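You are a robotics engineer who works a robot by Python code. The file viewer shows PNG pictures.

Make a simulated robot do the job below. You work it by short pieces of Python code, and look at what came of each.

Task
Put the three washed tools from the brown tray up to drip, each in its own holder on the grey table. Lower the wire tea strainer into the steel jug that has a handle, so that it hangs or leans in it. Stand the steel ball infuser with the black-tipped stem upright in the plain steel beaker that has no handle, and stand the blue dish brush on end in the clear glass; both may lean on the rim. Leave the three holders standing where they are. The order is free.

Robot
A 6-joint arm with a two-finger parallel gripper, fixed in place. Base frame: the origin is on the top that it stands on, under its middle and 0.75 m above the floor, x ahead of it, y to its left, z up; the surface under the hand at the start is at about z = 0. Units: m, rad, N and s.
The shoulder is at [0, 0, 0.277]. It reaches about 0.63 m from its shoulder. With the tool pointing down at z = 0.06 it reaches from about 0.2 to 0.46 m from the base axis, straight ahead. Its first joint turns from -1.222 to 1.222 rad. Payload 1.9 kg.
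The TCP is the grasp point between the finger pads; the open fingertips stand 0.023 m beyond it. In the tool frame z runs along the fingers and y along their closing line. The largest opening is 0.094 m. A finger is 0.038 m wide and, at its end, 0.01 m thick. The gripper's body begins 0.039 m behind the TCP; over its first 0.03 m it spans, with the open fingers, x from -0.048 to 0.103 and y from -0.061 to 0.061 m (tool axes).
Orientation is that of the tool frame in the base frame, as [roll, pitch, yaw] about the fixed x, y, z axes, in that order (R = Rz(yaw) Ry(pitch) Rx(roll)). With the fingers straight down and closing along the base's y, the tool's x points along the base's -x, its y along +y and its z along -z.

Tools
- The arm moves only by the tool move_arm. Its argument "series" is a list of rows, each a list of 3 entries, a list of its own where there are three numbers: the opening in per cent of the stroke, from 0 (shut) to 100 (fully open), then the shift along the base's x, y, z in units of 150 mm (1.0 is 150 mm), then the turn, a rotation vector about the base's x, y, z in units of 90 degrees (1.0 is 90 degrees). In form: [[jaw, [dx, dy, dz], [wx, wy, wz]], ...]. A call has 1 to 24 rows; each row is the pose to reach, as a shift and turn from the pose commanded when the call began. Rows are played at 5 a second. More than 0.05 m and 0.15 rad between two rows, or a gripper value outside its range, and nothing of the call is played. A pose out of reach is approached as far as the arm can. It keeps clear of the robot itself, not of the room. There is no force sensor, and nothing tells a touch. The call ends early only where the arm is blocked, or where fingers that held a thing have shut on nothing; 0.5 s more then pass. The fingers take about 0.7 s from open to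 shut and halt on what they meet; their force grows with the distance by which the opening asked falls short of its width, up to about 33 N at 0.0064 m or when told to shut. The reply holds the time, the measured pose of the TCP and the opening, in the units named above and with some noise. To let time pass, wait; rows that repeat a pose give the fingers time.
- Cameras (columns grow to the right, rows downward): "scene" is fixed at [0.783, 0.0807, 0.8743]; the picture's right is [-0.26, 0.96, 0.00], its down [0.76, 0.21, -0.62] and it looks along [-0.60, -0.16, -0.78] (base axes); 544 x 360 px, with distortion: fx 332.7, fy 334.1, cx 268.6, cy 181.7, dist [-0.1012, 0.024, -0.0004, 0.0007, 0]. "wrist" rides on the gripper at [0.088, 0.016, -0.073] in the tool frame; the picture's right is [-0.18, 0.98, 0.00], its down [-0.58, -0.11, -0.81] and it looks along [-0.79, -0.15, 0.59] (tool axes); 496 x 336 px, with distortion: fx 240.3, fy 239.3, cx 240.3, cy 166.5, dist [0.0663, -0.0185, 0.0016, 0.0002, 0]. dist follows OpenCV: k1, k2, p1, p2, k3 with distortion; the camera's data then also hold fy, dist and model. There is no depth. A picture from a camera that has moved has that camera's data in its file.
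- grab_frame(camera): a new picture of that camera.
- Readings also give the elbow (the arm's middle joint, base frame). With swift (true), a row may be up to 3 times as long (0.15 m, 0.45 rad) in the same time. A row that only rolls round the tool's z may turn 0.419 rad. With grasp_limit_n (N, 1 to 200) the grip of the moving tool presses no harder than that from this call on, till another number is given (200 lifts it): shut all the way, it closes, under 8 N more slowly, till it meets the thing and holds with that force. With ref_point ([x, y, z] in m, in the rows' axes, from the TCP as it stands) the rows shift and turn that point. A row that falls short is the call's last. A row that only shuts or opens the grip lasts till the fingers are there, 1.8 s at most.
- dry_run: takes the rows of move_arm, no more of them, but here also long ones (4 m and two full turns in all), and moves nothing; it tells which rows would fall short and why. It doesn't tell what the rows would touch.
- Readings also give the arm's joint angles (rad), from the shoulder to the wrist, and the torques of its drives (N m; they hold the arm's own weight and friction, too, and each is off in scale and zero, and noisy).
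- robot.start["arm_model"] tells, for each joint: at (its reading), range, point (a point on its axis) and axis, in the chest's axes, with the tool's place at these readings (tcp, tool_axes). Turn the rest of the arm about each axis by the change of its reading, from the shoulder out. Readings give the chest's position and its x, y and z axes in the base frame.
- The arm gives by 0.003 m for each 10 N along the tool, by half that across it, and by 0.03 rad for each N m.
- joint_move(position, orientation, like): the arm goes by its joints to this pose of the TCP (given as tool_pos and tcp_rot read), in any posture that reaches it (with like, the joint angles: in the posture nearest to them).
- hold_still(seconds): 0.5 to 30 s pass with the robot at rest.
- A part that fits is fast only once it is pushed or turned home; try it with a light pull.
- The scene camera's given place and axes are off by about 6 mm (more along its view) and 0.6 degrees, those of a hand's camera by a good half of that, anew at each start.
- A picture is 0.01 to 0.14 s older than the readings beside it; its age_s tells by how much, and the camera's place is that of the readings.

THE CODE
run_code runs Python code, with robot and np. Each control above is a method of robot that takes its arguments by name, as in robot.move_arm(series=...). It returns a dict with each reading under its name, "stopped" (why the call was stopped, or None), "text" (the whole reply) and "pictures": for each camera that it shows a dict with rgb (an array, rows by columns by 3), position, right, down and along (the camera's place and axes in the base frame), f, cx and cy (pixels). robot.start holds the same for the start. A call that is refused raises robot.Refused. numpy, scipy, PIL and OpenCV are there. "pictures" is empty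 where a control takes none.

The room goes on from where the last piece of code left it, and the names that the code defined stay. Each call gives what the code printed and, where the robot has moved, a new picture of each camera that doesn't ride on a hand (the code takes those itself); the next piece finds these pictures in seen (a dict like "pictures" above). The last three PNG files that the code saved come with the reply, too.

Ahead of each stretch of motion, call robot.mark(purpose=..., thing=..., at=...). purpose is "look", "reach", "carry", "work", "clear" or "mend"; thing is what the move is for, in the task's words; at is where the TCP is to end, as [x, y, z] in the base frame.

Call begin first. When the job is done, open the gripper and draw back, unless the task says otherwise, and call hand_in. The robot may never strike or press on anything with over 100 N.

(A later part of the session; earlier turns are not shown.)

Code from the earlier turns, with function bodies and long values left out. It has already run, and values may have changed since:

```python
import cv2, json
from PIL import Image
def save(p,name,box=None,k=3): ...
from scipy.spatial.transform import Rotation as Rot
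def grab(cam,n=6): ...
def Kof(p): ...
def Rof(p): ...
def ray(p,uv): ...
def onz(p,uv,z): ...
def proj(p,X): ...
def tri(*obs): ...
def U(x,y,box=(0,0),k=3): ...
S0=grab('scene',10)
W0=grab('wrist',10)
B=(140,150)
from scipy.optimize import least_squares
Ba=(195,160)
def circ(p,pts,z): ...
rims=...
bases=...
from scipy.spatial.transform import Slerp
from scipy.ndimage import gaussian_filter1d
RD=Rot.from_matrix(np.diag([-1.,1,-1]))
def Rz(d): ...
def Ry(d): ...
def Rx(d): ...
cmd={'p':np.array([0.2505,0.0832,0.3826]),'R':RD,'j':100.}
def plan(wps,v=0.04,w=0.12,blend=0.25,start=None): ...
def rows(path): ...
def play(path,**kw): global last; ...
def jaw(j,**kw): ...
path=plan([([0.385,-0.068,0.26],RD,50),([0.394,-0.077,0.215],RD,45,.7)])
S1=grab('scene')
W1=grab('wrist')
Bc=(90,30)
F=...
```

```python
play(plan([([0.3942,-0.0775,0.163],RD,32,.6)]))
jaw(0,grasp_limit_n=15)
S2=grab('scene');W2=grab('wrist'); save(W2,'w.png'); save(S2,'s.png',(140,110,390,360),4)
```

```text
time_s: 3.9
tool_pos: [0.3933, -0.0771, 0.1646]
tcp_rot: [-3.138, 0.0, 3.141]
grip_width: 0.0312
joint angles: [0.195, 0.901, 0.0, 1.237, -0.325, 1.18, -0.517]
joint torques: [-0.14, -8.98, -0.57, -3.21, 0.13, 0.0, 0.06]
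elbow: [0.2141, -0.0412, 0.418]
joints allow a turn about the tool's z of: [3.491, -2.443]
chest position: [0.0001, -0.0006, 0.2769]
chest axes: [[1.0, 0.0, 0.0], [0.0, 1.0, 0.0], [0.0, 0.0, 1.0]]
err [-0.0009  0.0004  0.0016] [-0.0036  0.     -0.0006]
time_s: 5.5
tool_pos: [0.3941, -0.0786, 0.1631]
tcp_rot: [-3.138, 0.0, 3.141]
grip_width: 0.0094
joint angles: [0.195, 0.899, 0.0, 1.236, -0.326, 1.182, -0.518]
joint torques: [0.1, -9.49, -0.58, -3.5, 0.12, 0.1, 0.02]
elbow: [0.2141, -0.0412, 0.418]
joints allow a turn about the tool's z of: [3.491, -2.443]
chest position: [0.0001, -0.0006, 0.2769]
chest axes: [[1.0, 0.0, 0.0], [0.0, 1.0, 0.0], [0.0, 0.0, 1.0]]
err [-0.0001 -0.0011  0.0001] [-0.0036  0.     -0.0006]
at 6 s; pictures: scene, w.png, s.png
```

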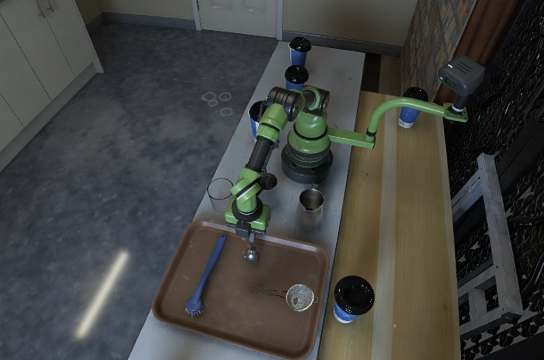

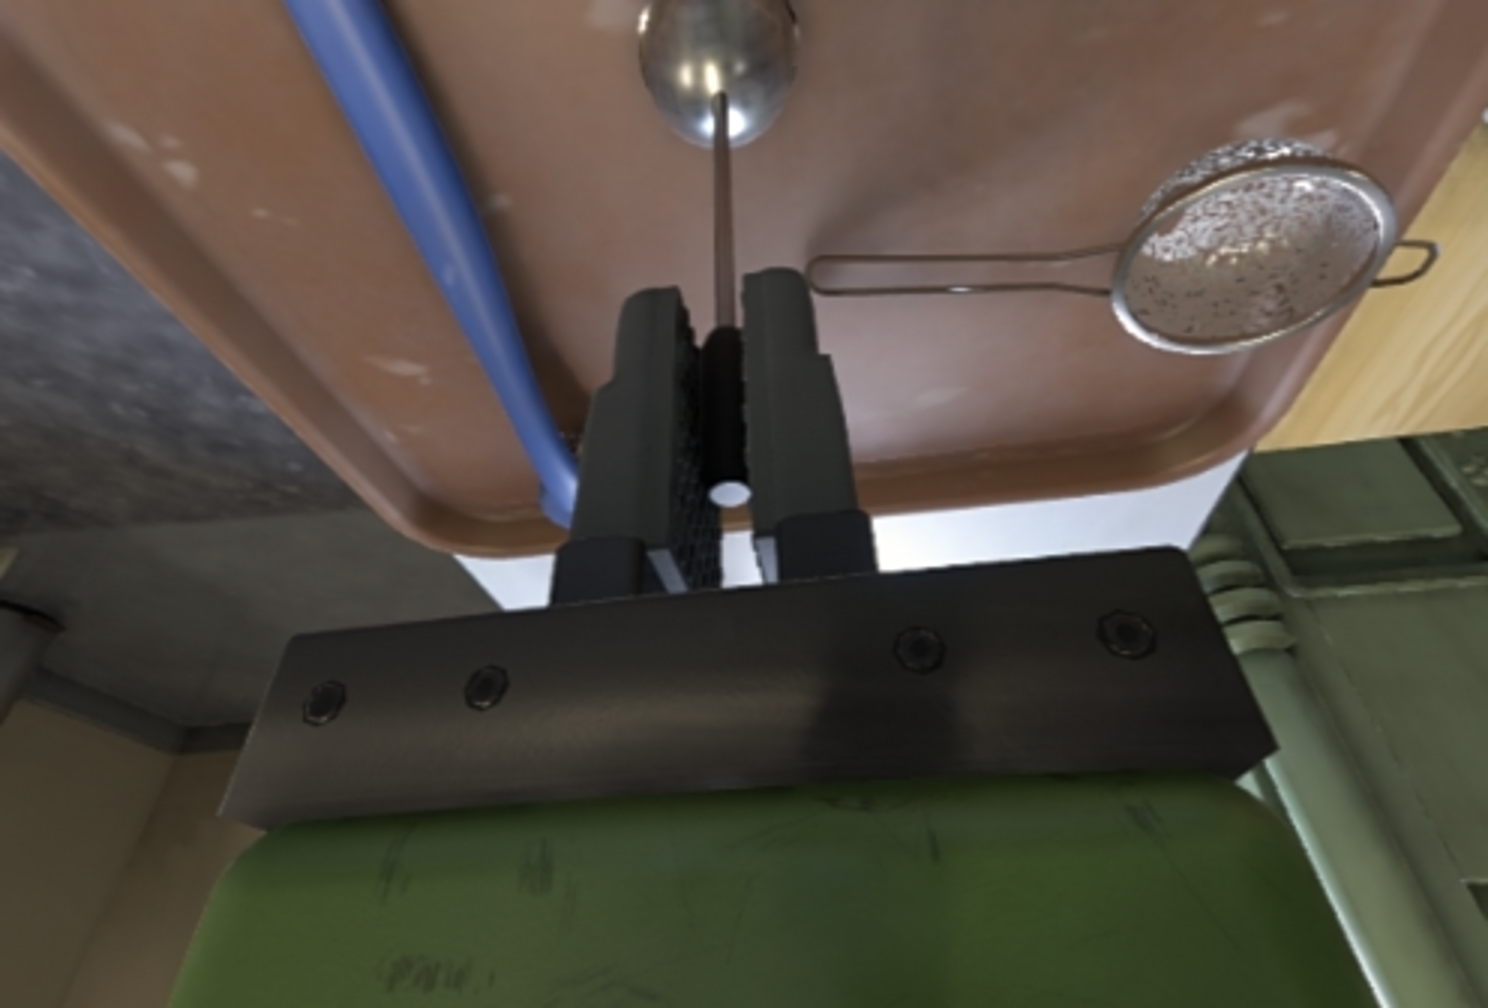

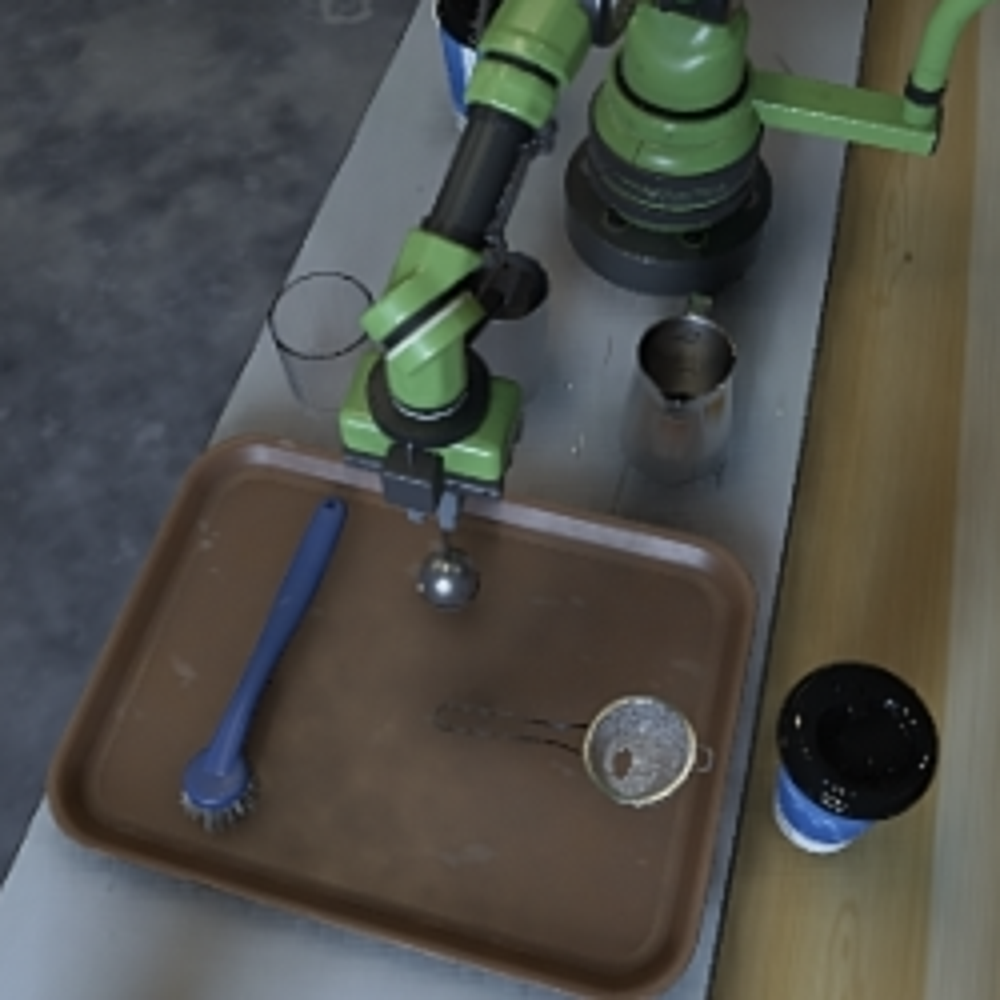

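```python
for p in (S0,S1,S2): p['cam']='s'
for p in (W0,W1,W2): p['cam']='w'
_g=grab
def grab(cam,n=6):
    p=_g(cam,n); p['cam']=cam[0]; return p
F['strend'].append((W2,U(809,274)));F['hook'].append((W2,U(1427,265)));F['stain3'].append((W2,U(181,170)));F['stain4'].append((W2,U(261,212)));F['stain5'].append((W2,U(497,202)));F['brushspot'].append((W2,U(450,271)))
F.pop('tipbase');F.pop('stemfoot')
F['hole']=[(S0,U(526,161,(170,220),10)),(W0,U(142,162,Bc,7))]
F['rimstain']=[(S0,U(168,606,Ba,10)),(W0,U(683,372,(0,0),10))]
F['stain6']=[(S0,U(160,568,(170,220),10)),(W1,U(425,293)),(W2,U(401,366))]
F['stain2']=[(S0,U(590,866,B,5)),(W0,U(675,356)),(W2,U(938,397))]
cal=np.zeros(12)
def fix(p,c=None):
    c=cal if c is None else c
    c=c[:6] if p['cam']=='s' else c[6:]
    R=Rof(p); q=dict(p); q['position']=p['position']+R@c[:3]
    R2=R@Rot.from_rotvec(c[3:]).as_matrix(); q['right'],q['down'],q['along']=R2.T; return q
Bs=(140,110)
# known points: (picture, uv, xyz, weight)
KN=[]
basepts=[U(*q,Ba,10) for q in [(868,75),(905,150),(980,205),(1060,235),(1140,240),(1230,222),(1320,175)]]
def BA():
    global cal,PT
    names=list(F); X0=np.array([tri(*F[n])[0] for n in names])
    def res(x):
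        c=x[:12]; zf=x[12]; rb=x[13]; X=x[14:].reshape(-1,3); r=[c[:3]/[.004,.004,.007],c[3:6]/.007,c[6:9]/.0025,c[9:]/.004,[(zf-.003)/.002]]
        for n,P in zip(names,X):
            for p,uv in F[n]: r.append((proj(fix(p,c),P)[0]-uv)/(.7 if n in('stain2','stain6','hook') else .4))
            if n.startswith('stain'): r.append([(P[2]-zf)/.0005])
        for p,uv,P,s in KN: r.append((proj(fix(p,c),P)[0]-uv)/s)
        s=fix(S0,c); r.append([(np.linalg.norm(onz(s,q,0)[:2])-rb)/.002 for q in basepts])
        # gripped tip lies in the tool's mid plane
        w=fix(W2,c); d=ray(w,U(730,493)); t=(X[0][2]-w['position'][2])/d[2]; P=w['position']+t*d
        r.append([(P[1]+0.0778)/.0007,(P[0]-X[0][0])/.001])
        return np.concatenate(r)
    o=least_squares(res,np.r_[cal,.003,.087,X0.ravel()]); cal=o.x[:12]; PT=dict(zip(names,o.x[14:].reshape(-1,3)))
    print('cal',cal,'floor',o.x[12:14],'cost',o.cost,len(o.fun))
    for n in PT: print(n,PT[n])
BA()
s=fix(S0)
for n in rims:
    print(n,'base',circ(s,[U(*q,Ba,10) for q in bases[n]],0))
    for z in [.09,.1,.11,.12]: print('  ',z,circ(s,[U(*q,Ba,10) for q in rims[n]],z))
```

```text
cal [-0.0002  0.0016 -0.0036  0.0048 -0.0034 -0.0009 -0.003   0.0031 -0.0028  0.0068  0.0053  0.0074] floor [0.0004 0.0893] cost 30.413793010093624 101
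tip [ 0.3933 -0.0795  0.1714]
strend [ 0.4828 -0.0601 -0.0007]
hook [0.4821 0.1228 0.0466]
stain3 [ 0.4038 -0.2636  0.0004]
stain4 [ 0.4217 -0.2484  0.0004]
stain5 [ 0.4319 -0.1654  0.0004]
brushspot [ 0.4408 -0.1823  0.0249]
hole [ 0.3556 -0.1807  0.0146]
rimstain [ 0.3163 -0.2301  0.0195]
stain6 [ 0.497  -0.2405  0.0004]
stain2 [ 0.5615 -0.0088  0.0004]
beaker base [ 0.2024 -0.0898  0.0291]
   0.09 [ 0.1804 -0.0967  0.0338]
   0.1 [ 0.1881 -0.0944  0.0334]
   0.11 [ 0.1958 -0.0922  0.033 ]
   0.12 [ 0.2035 -0.0899  0.0325]
glass base [ 0.2422 -0.2185  0.0342]
   0.09 [ 0.2442 -0.2198  0.0396]
   0.1 [ 0.2511 -0.2159  0.0391]
   0.11 [ 0.258  -0.2121  0.0386]
   0.12 [ 0.2649 -0.2083  0.0381]
jug base [0.2221 0.0515 0.0417]
   0.09 [0.2087 0.0501 0.0357]
   0.1 [0.2161 0.0505 0.0353]
   0.11 [0.2234 0.0509 0.0348]
   0.12 [0.2308 0.0513 0.0344]
at 6 s; pictures: none, as the robot has not moved
```

```python
R25=Rz(25)*RD
path=plan([([0.388,-0.078,0.21],RD,0,.8),([0.31,-0.083,0.308],Rz(10)*RD,0),([0.215,-0.088,0.308],R25,0),([0.204,-0.088,0.295],R25,0,.5)])
print(len(path),robot.dry_run(series=rows(path))['text'])
robot.mark(purpose='carry',thing='steel ball infuser',at=[0.204,-0.088,0.166])
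play(path)
S3=grab('scene');W3=grab('wrist'); save(W3,'w.png'); save(S3,'s.png',(195,110,335,240),8)
```

```text
10 every row is in reach
time_s: 8.0
tool_pos: [0.2032, -0.0878, 0.2946]
tcp_rot: [-3.138, -0.002, -2.707]
grip_width: 0.0093
joint angles: [0.408, 0.024, 0.0, 2.025, -0.36, 1.283, -1.199]
joint torques: [-0.16, -4.35, -0.48, -3.56, 0.01, 0.06, 0.06]
elbow: [0.0293, -0.013, 0.5343]
joints allow a turn about the tool's z of: [4.189, -1.745]
chest position: [0.0001, -0.0006, 0.2769]
chest axes: [[1.0, 0.0, 0.0], [0.0, 1.0, 0.0], [0.0, 0.0, 1.0]]
err [-0.0008  0.0002 -0.0004] [-0.0041  0.0003 -0.0017]
at 8 s; pictures: scene, w.png, s.png
```

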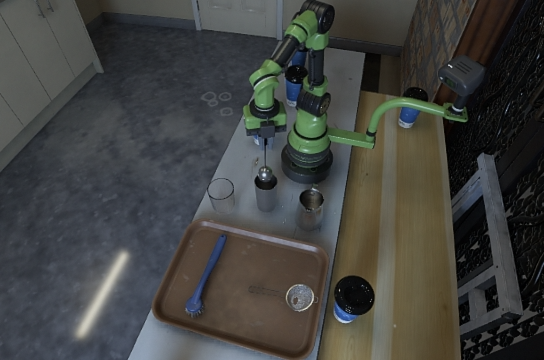

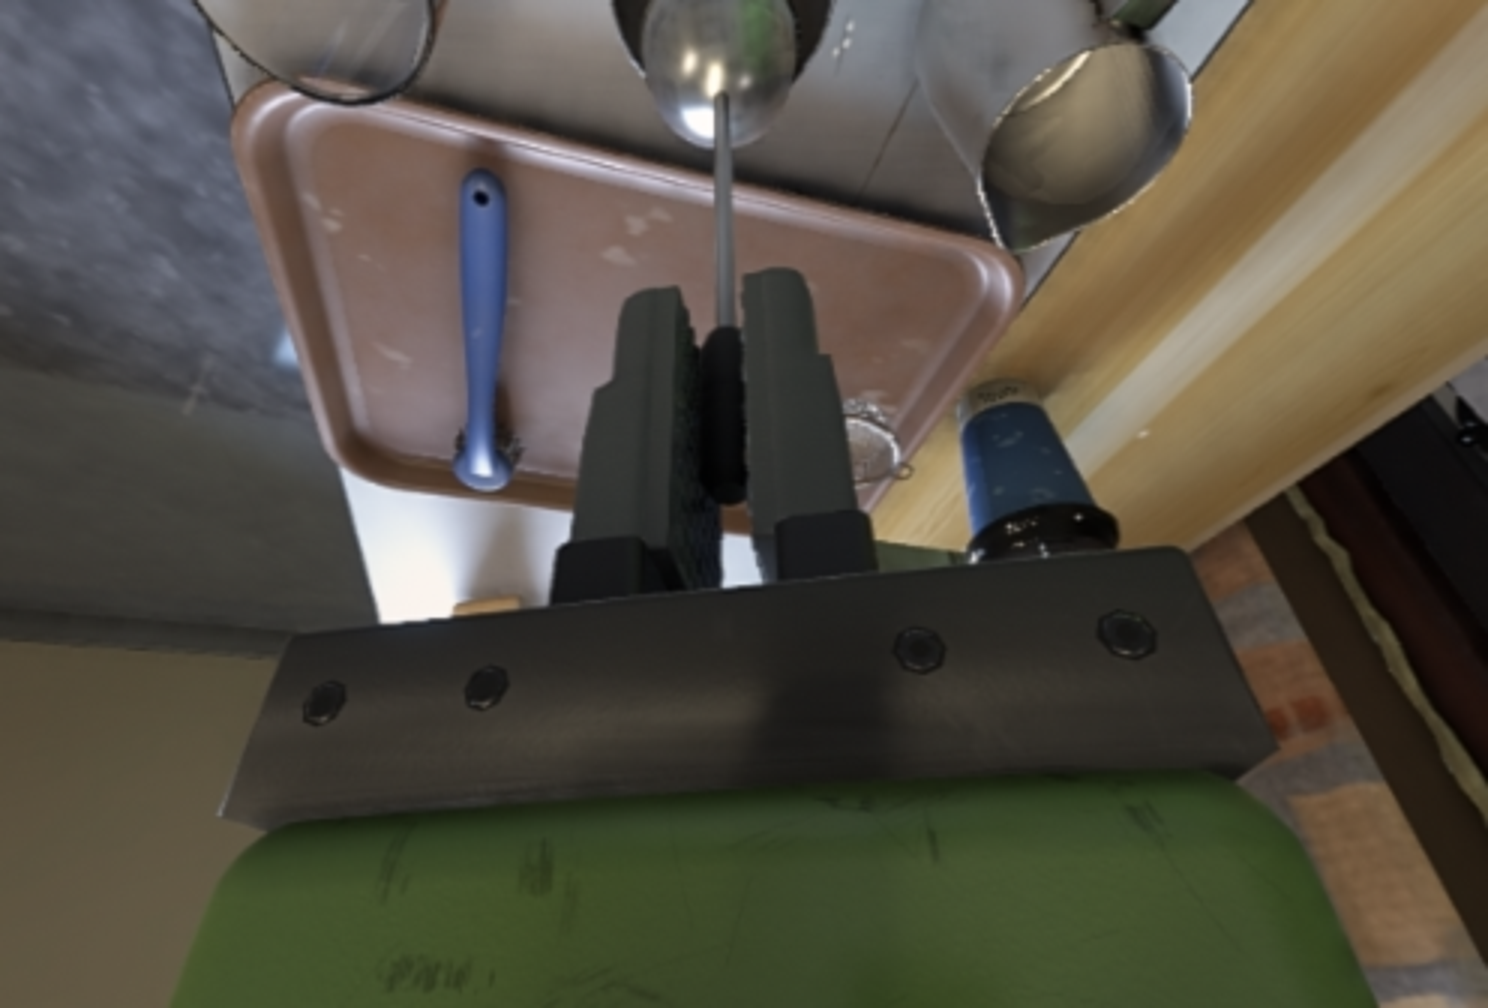

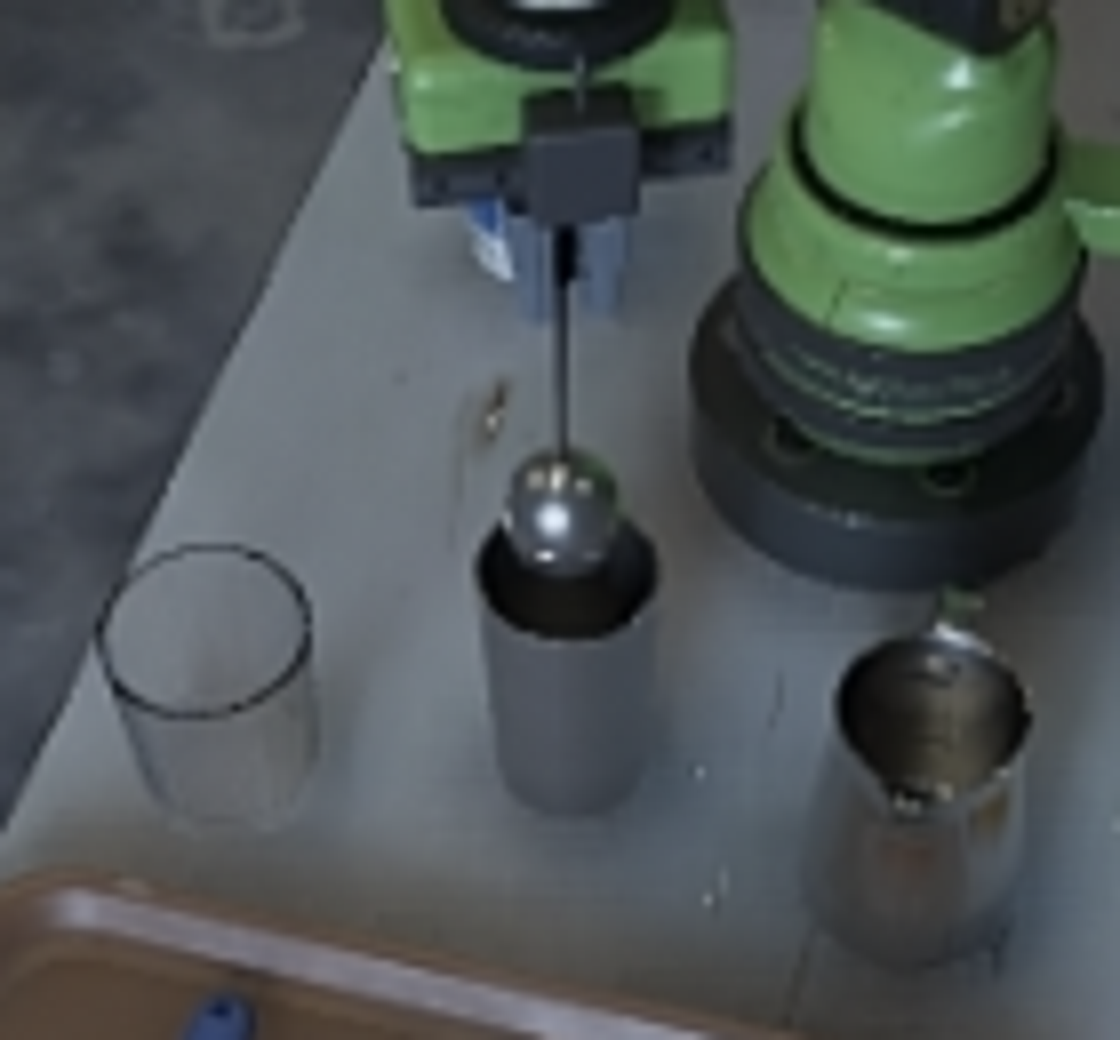

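```python
B3=(195,110)
F['hole'].append((W3,U(481,198)));F['stain3'].append((W3,U(331,224)));F['stain4'].append((W3,U(364,258)));F['stain5'].append((W3,U(513,302)));F['brushspot'].append((W3,U(476,333)));F['stain6'].append((W3,U(392,354)))
F['ball3']=[(S3,U(562,512,B3,8)),(W3,U(720,55))]
F['ball0']=[(S2,U(447,577,Bs,4)),(W2,U(719,55)),(W0,U(561,243,Bc,7))]
F['speck']=[(S0,U(886,626,Ba,10)),(W3,U(838,52))]
BA()
wr={'beaker':[(W3,[(613,5),(622,40),(642,75),(797,80),(820,42),(832,5)])],
'glass':[(W3,[(198,5),(230,45),(280,80),(345,101),(400,90),(428,55),(434,10)]),(W0,[(0,72),(40,95),(85,103),(125,95),(143,65),(138,25),(114,0)])],
'jug':[(W3,[(985,150),(1005,108),(1045,70),(1090,47),(1130,41),(1170,52),(1191,85),(1189,125),(1165,170)])]}
def rimfit(obs,x0):
    def r(c): return [np.linalg.norm(onz(p,q,c[2])[:2]-c[:2])-c[3] for p,qs in obs for q in qs]
    o=least_squares(r,x0); return o.x,np.std(o.fun)
H={}
for n,x0 in [('beaker',[.2,-.09,.12,.03]),('glass',[.245,-.215,.09,.04]),('jug',[.225,.05,.11,.035])]:
    H[n]=rimfit([(fix(S0),[U(*q,Ba,10) for q in rims[n]])]+[(fix(p),[U(*q) for q in qs]) for p,qs in wr[n]],x0); print(n,H[n])
save(W3,'w.png',(295,0,415,95),10); save(W3,'w2.png',(120,45,200,175),8)
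```

```text
cal [-0.0001  0.0009 -0.0071  0.0041 -0.0037  0.     -0.0035  0.0037 -0.0024  0.007   0.0057  0.0069] floor [-0.      0.0895] cost 34.145002206204644 127
tip [ 0.3939 -0.08    0.1718]
strend [ 0.4838 -0.0606 -0.0011]
hook [0.4831 0.1228 0.0463]
stain3 [ 0.4047 -0.2647 -0.0001]
stain4 [ 0.4228 -0.2496 -0.0001]
stain5 [ 0.4329 -0.1661 -0.    ]
brushspot [ 0.4419 -0.1833  0.0244]
hole [ 0.3562 -0.1811  0.0149]
rimstain [ 0.317  -0.2306  0.0198]
stain6 [ 0.4982 -0.2418 -0.0001]
stain2 [ 0.5628 -0.0091 -0.    ]
ball3 [ 0.2046 -0.0902  0.1532]
ball0 [ 0.3923 -0.0791  0.022 ]
speck [ 0.2517 -0.0207 -0.0045]
beaker (array([ 0.2036, -0.0899,  0.1202,  0.0327]), np.float64(0.0002633834962409694))
glass (array([ 0.2427, -0.2214,  0.0879,  0.04  ]), np.float64(0.0009829332071850064))
jug (array([0.2216, 0.051 , 0.1069, 0.0352]), np.float64(0.00023128056916423952))
at 8 s; pictures: w.png, w2.png
```

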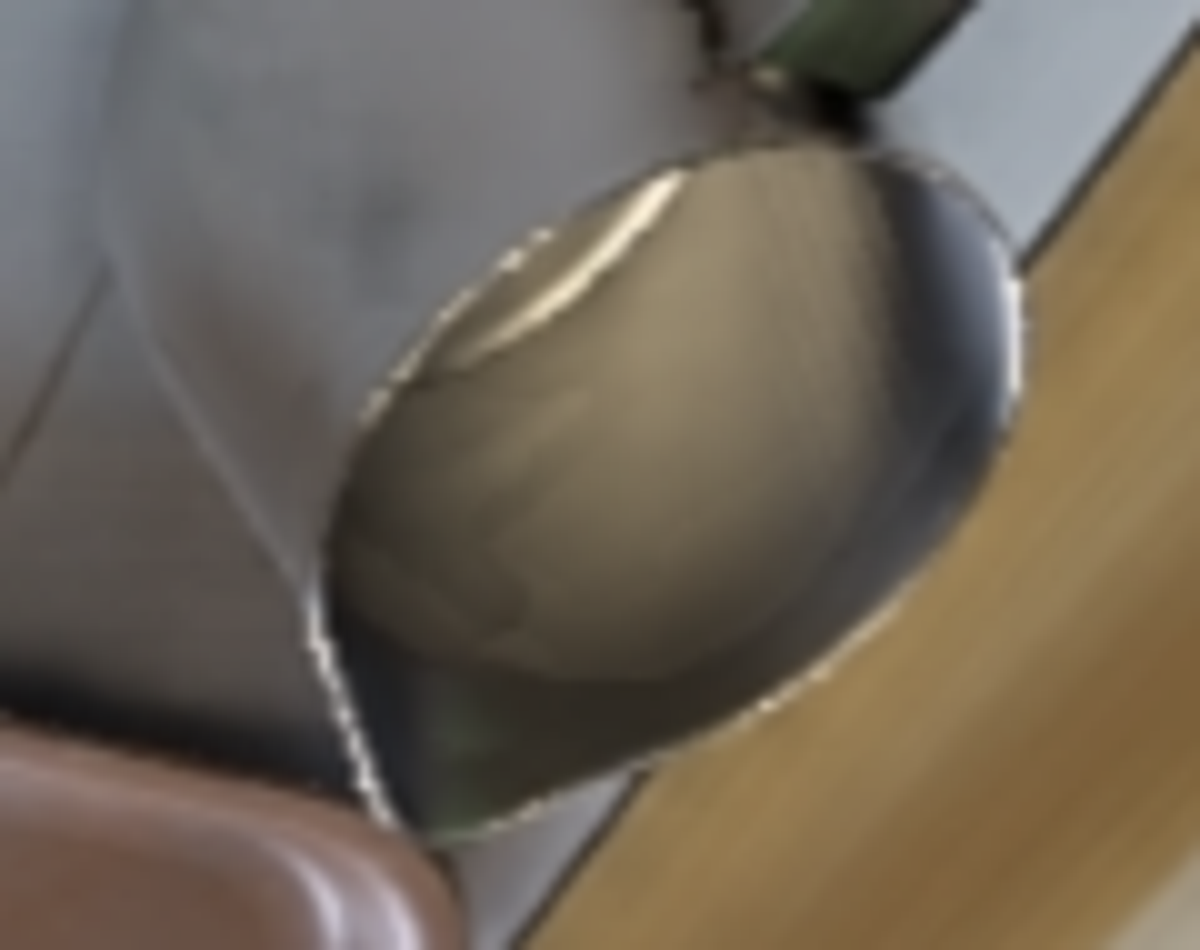

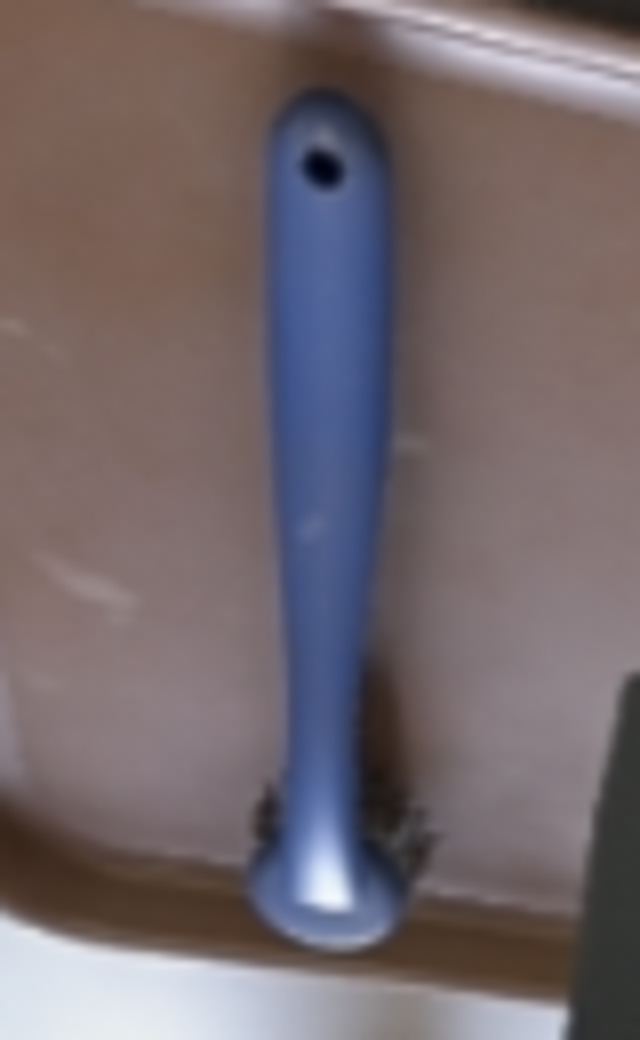

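```python
play(plan([([0.2033,-0.0878,0.19],R25,0,.6),([0.2033,-0.0878,0.164],R25,0,.25)]))
S4=grab('scene');W4=grab('wrist'); save(W4,'w.png'); save(S4,'s.png',(195,110,335,240),8)
```

```text
time_s: 10.2
tool_pos: [0.2029, -0.0885, 0.1638]
tcp_rot: [-3.138, -0.003, -2.707]
grip_width: 0.0093
joint angles: [0.408, 0.379, 0.0, 2.351, -0.127, 0.475, -0.956]
joint torques: [-0.18, -4.98, -0.43, -1.66, 0.12, -0.01, 0.08]
elbow: [0.1081, -0.0481, 0.5072]
joints allow a turn about the tool's z of: [4.014, -1.92]
chest position: [0.0001, -0.0006, 0.2769]
chest axes: [[1.0, 0.0, 0.0], [0.0, 1.0, 0.0], [0.0, 0.0, 1.0]]
err [-0.0004 -0.0007 -0.0002] [-0.0045  0.0012 -0.0017]
at 10 s; pictures: scene, w.png, s.png
```

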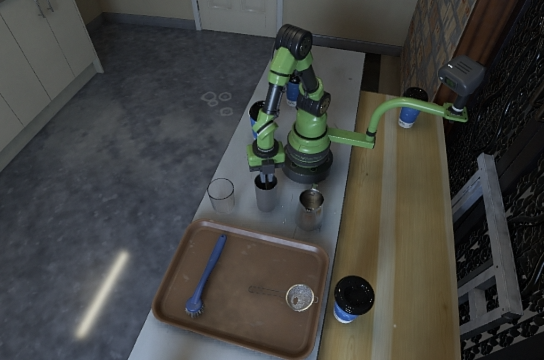

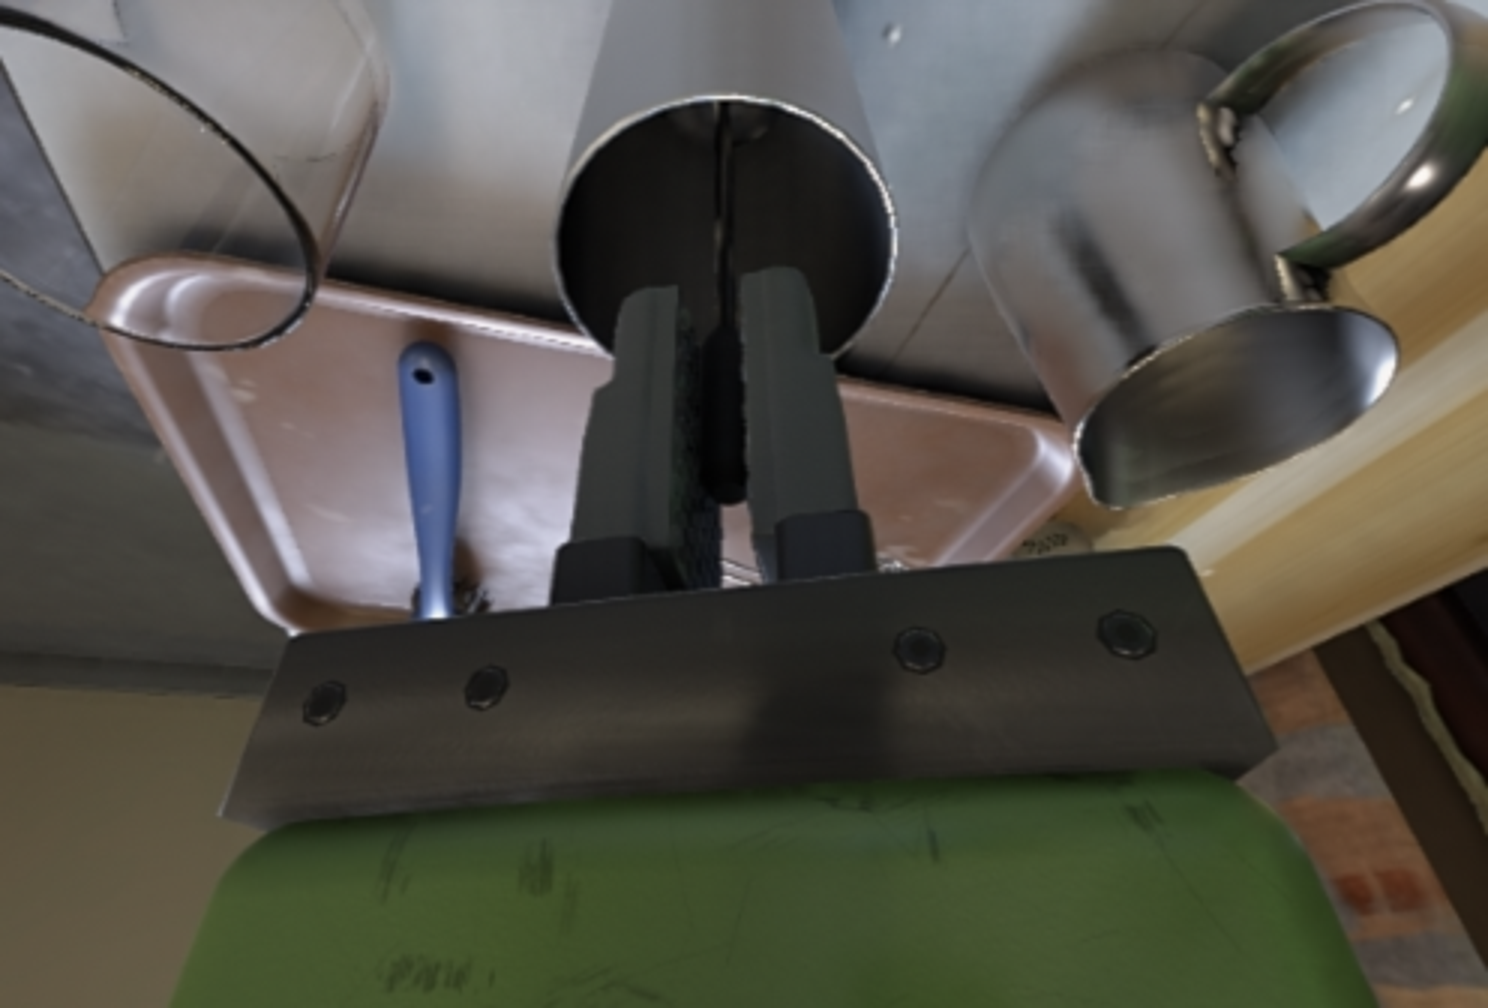

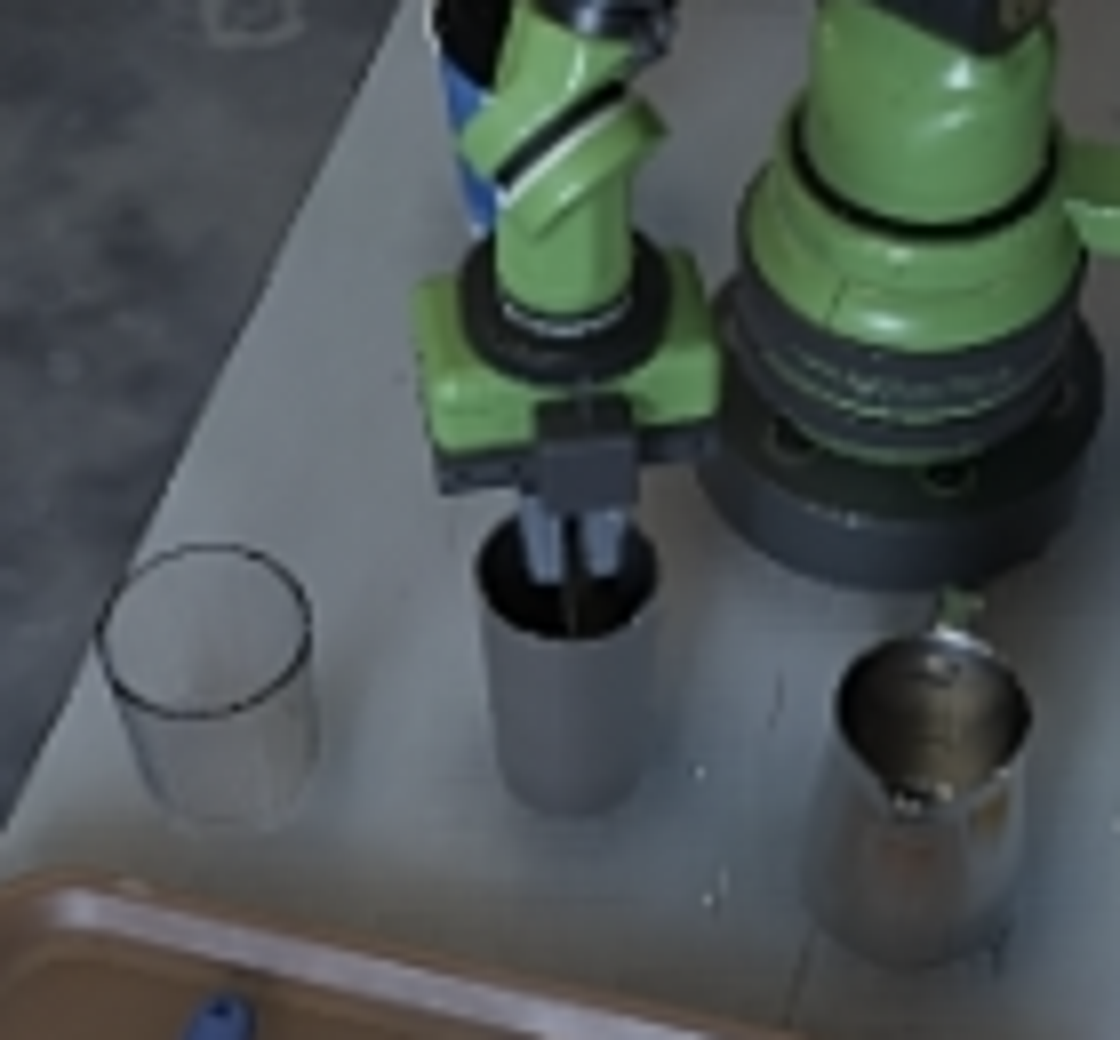

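```python
robot.mark(purpose='clear',thing='steel ball infuser',at=[0.2033,-0.0878,0.22])
jaw(45)
W5=grab('wrist',10)
save(W5,'w.png'); save(W5,'w2.png',(345,80,480,180),10); save(W2,'w3.png',(355,35,490,130),10)
```

```text
time_s: 10.9
tool_pos: [0.2029, -0.0885, 0.1636]
tcp_rot: [-3.138, -0.003, -2.707]
grip_width: 0.042
joint angles: [0.408, 0.379, 0.0, 2.351, -0.127, 0.475, -0.956]
joint torques: [0.03, -5.64, -0.53, -2.12, 0.08, 0.13, 0.0]
elbow: [0.1081, -0.0481, 0.5072]
joints allow a turn about the tool's z of: [4.014, -1.92]
chest position: [0.0001, -0.0006, 0.2769]
chest axes: [[1.0, 0.0, 0.0], [0.0, 1.0, 0.0], [0.0, 0.0, 1.0]]
err [-0.0004 -0.0007 -0.0004] [-0.0045  0.0012 -0.0017]
at 11 s; pictures: scene, w.png, w2.png, w3.png
```

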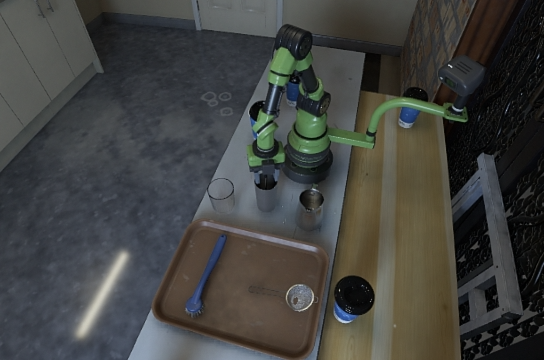

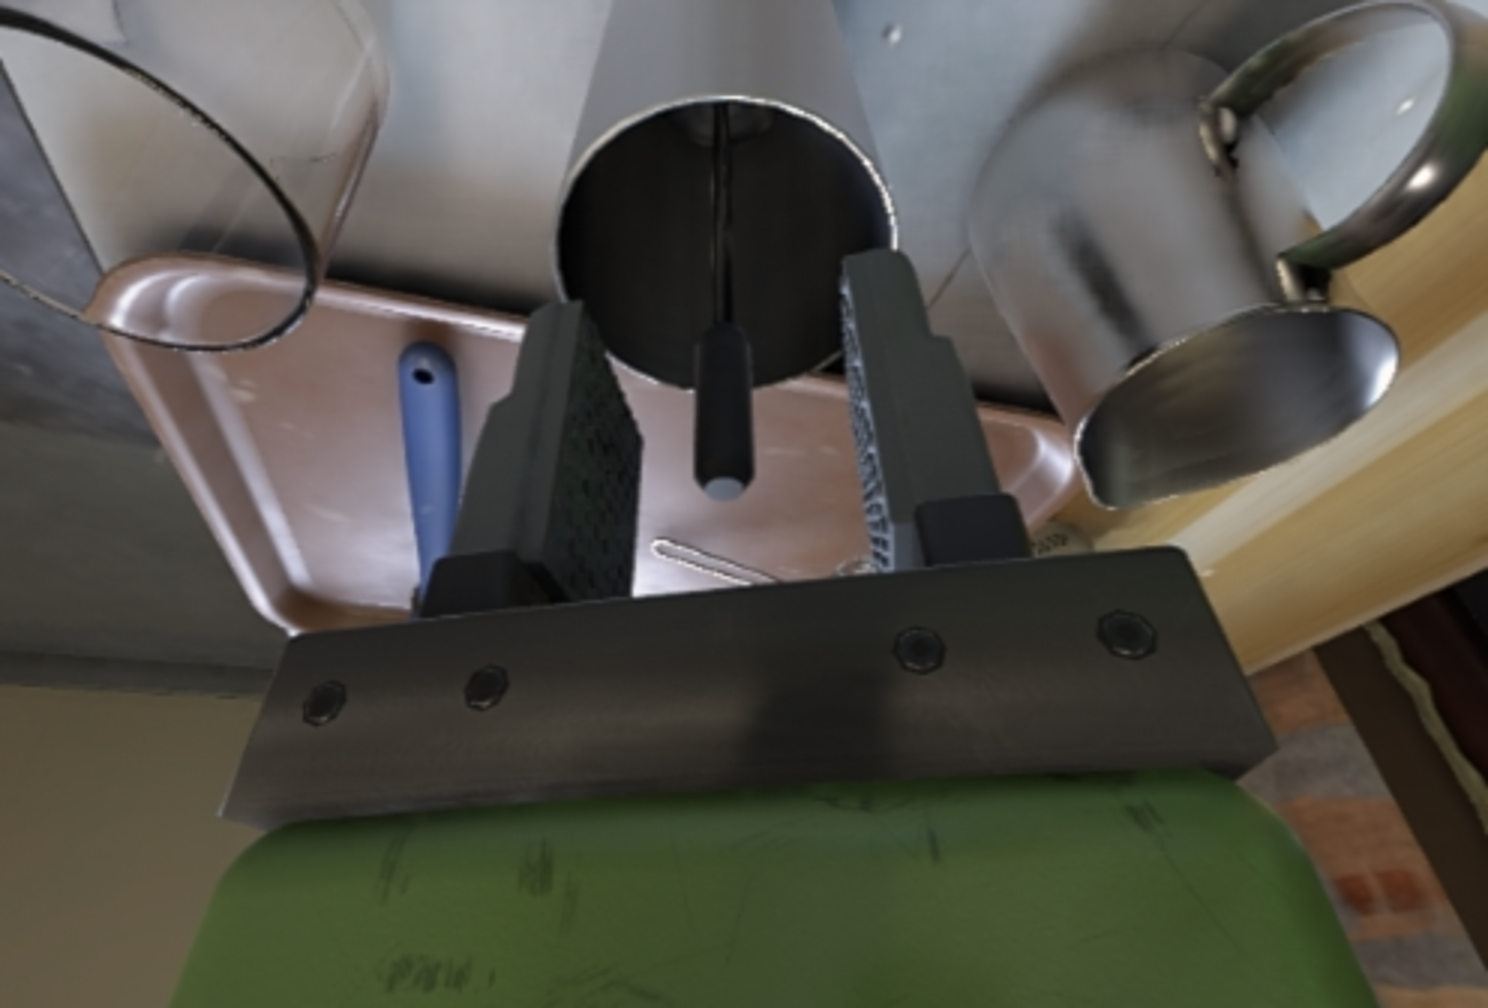

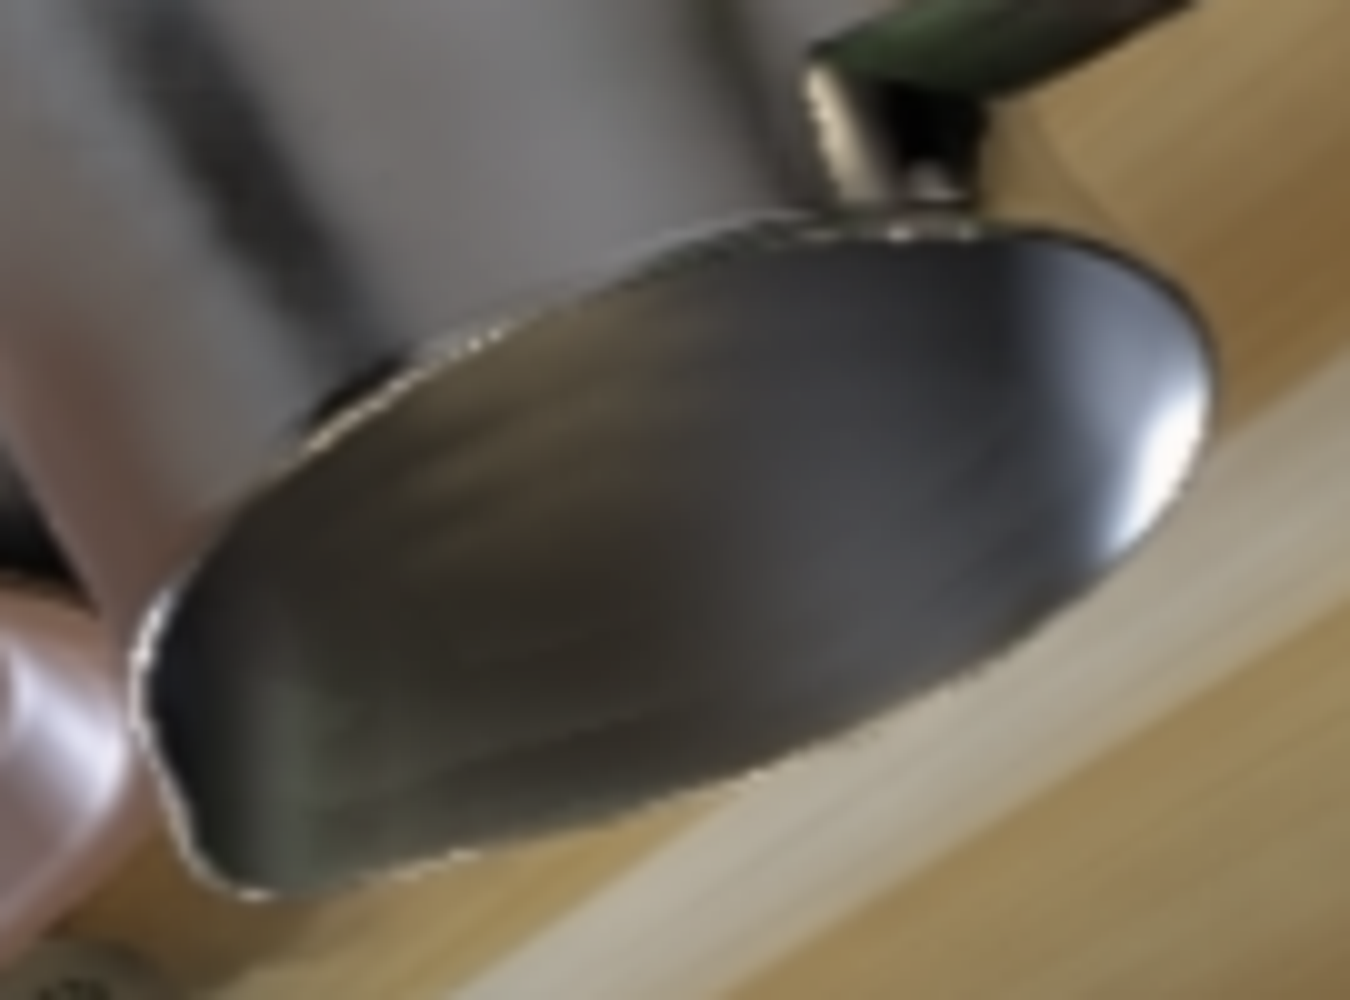

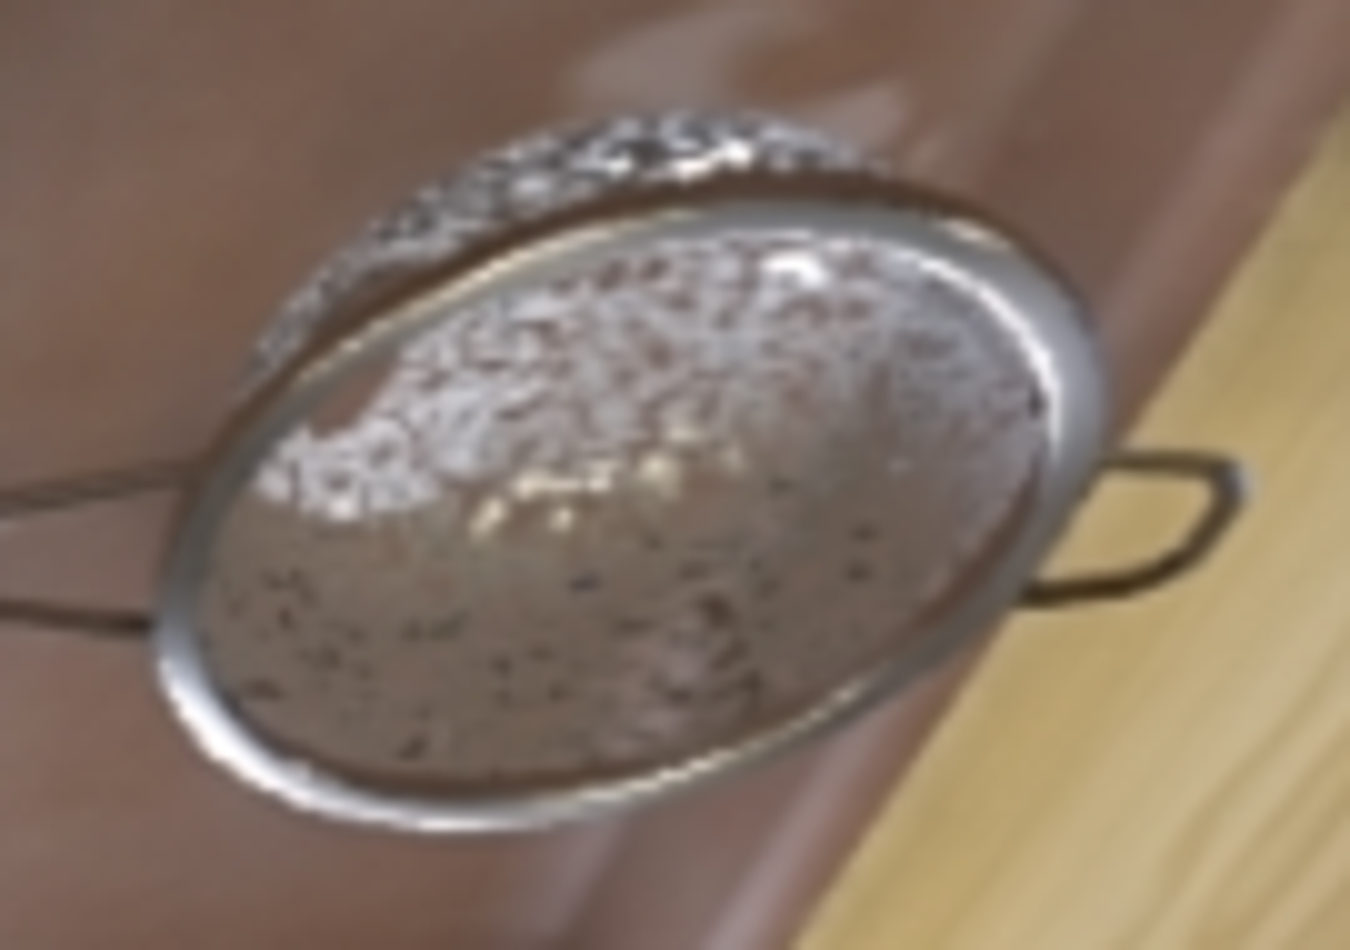

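```python
F['hole'].append((W5,U(422,376)));F['stain3'].append((W5,U(244,395)));F['speck'].append((W5,U(893,35)));F['stain6'].append((W5,U(332,510)));F['strend'].append((W5,U(655,547)))
F['speck2']=[(S0,U(974,315,B,5)),(W5,U(1406,106))]
BA()
Bj=(345,80)
jug5=[U(*q,Bj,10) for q in [(170,590),(320,437),(480,340),(650,265),(800,232),(920,228),(1060,228),(1170,280),(1214,390),(1185,495),(1100,580)]]
Bj3=(295,0)
jug3=[U(*q,Bj3,10) for q in [(335,510),(375,405),(440,315),(515,258),(640,178),(800,142),(930,170),(1005,235),(1025,310),(1012,430),(950,540)]]
H['jug']=rimfit([(fix(S0),[U(*q,Ba,10) for q in rims['jug']]),(fix(W3),jug3),(fix(W5),jug5)],H['jug'][0]);print(H['jug'])
wr['glass'].append((W5,[(10,14),(100,53),(205,120),(280,195),(312,270),(295,320),(220,349),(120,333),(40,298)]))
n='glass';H[n]=rimfit([(fix(S0),[U(*q,Ba,10) for q in rims[n]])]+[(fix(p),[U(*q) for q in qs]) for p,qs in wr[n]],H[n][0]);print(H[n])
print('spout',tri((fix(S0),U(1130,515,Ba,10)),(fix(W3),U(420,838,Bj3,10)),(fix(W5),U(245,895,Bj,10))))
Bw=(355,35);Bw1=(255,10)
ring=[(fix(W2),[U(*q,Bw,10) for q in [(155,630),(190,490),(290,375),(450,270),(600,210),(770,188),(950,205),(1065,285),(1112,400),(1070,520),(980,630),(850,720),(680,797),(470,835),(300,805),(195,735)]]),
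(fix(W1),[U(*q,Bw1,8) for q in [(808,480),(830,365),(900,270),(1010,190),(1130,140),(1250,125),(1370,160),(1435,235),(1448,310),(1400,435),(1300,540),(1170,610),(1020,641),(900,615),(830,555)]]),
(fix(W0),[U(*q,Bc,7) for q in [(1052,450),(1085,378),(1165,346),(1245,378),(1290,455),(1265,525),(1190,555),(1100,525)]]),
(fix(S0),[U(*q,(235,265),12) for q in [(612,385),(660,280),(780,230),(900,270),(948,380),(900,490),(775,555),(655,500)]])]
def ringfit(obs,x0,R0=Rot.identity()):
    def r(c):
        n=(R0*Rot.from_rotvec([c[3],c[4],0])).apply([0,0,1]);o=[]
        for p,qs in obs:
            for q in qs:
                d=ray(p,q);t=(c[:3]-p['position'])@n/(d@n);o.append(np.linalg.norm(p['position']+t*d-c[:3])-c[5])
        return o
    o=least_squares(r,x0);return o.x,np.std(o.fun)
rg=ringfit(ring,[.482,.078,.032,.2,0,.035]);print(rg)
nr=Rot.from_rotvec([rg[0][3],rg[0][4],0]).apply([0,0,1])
def onpl(p,q,c,n):
    d=ray(p,q);return p['position']+d*((c-p['position'])@n/(d@n))
for q in [(85,455),(140,408),(140,500),(400,402),(400,484),(660,392),(650,467),(830,355),(805,480)]: print(q,onpl(fix(W1),U(*q,Bw1,8),rg[0][:3],nr))
# top views of the jug mouth
def topview(p,c,z,half=.06,N=600):
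    g=np.linspace(-half,half,N);X,Y=np.meshgrid(g,g,indexing='ij');P=np.c_[X.ravel()+c[0],Y.ravel()+c[1],np.full(N*N,z)]
    uv=proj(p,P).reshape(N,N,2).astype(np.float32);im=cv2.remap(p['rgb'],uv[...,0],uv[...,1],cv2.INTER_CUBIC)
    for i in range(0,N,50): im[i,::4]=(255,255,0); im[::4,i]=(255,255,0)
    return im
J=H['jug'][0]
Image.fromarray(np.hstack([topview(fix(p),J,J[2]) for p in (S0,W3,W5)])).save('t.png')
```

```text
cal [ 0.0016 -0.0189 -0.005  -0.0145 -0.0013  0.0001 -0.0041  0.0043 -0.009   0.0342  0.02   -0.0132] floor [-0.0047  0.0897] cost 3567.6967122614196 141
tip [ 0.3882 -0.0782  0.1702]
strend [ 0.4749 -0.0566 -0.0068]
hook [0.4714 0.1309 0.0396]
stain3 [ 0.3987 -0.2653 -0.0032]
stain4 [ 0.417  -0.2511 -0.0051]
stain5 [ 0.4254 -0.1658 -0.0055]
brushspot [ 0.4366 -0.1838  0.0172]
hole [ 0.3484 -0.1813  0.0125]
rimstain [ 0.3096 -0.2322  0.0136]
stain6 [ 0.4924 -0.2403 -0.005 ]
stain2 [ 0.5528 -0.0032 -0.0052]
ball3 [ 0.1969 -0.0921  0.1469]
ball0 [ 0.3854 -0.0782  0.0121]
speck [ 0.2286 -0.0126 -0.0858]
speck2 [ 0.1638  0.1353 -0.0132]
(array([0.2131, 0.053 , 0.104 , 0.0362]), np.float64(0.0030707977775861735))
(array([ 0.2399, -0.2206,  0.0902,  0.0381]), np.float64(0.003019249526510032))
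spout (array([0.2567, 0.0524, 0.1013]), [array([ 0.3, -0.6]), array([-0.7,  3.2]), array([-0.9, -3.7])])
(array([ 0.4731,  0.0838,  0.0272,  0.2629, -0.0194,  0.037 ]), np.float64(0.0018678624604221278))
(85, 455) [ 0.4758 -0.0573 -0.0107]
(140, 408) [ 0.4679 -0.0479 -0.0083]
(140, 500) [ 0.4839 -0.0487 -0.0082]
(400, 402) [ 0.468  -0.0083  0.0023]
(400, 484) [ 0.4816 -0.0077  0.0028]
(660, 392) [0.4677 0.028  0.0121]
(650, 467) [0.4796 0.0283 0.0124]
(830, 355) [0.463  0.0492 0.0177]
(805, 480) [0.4822 0.0497 0.0183]
at 11 s; pictures: t.png
```

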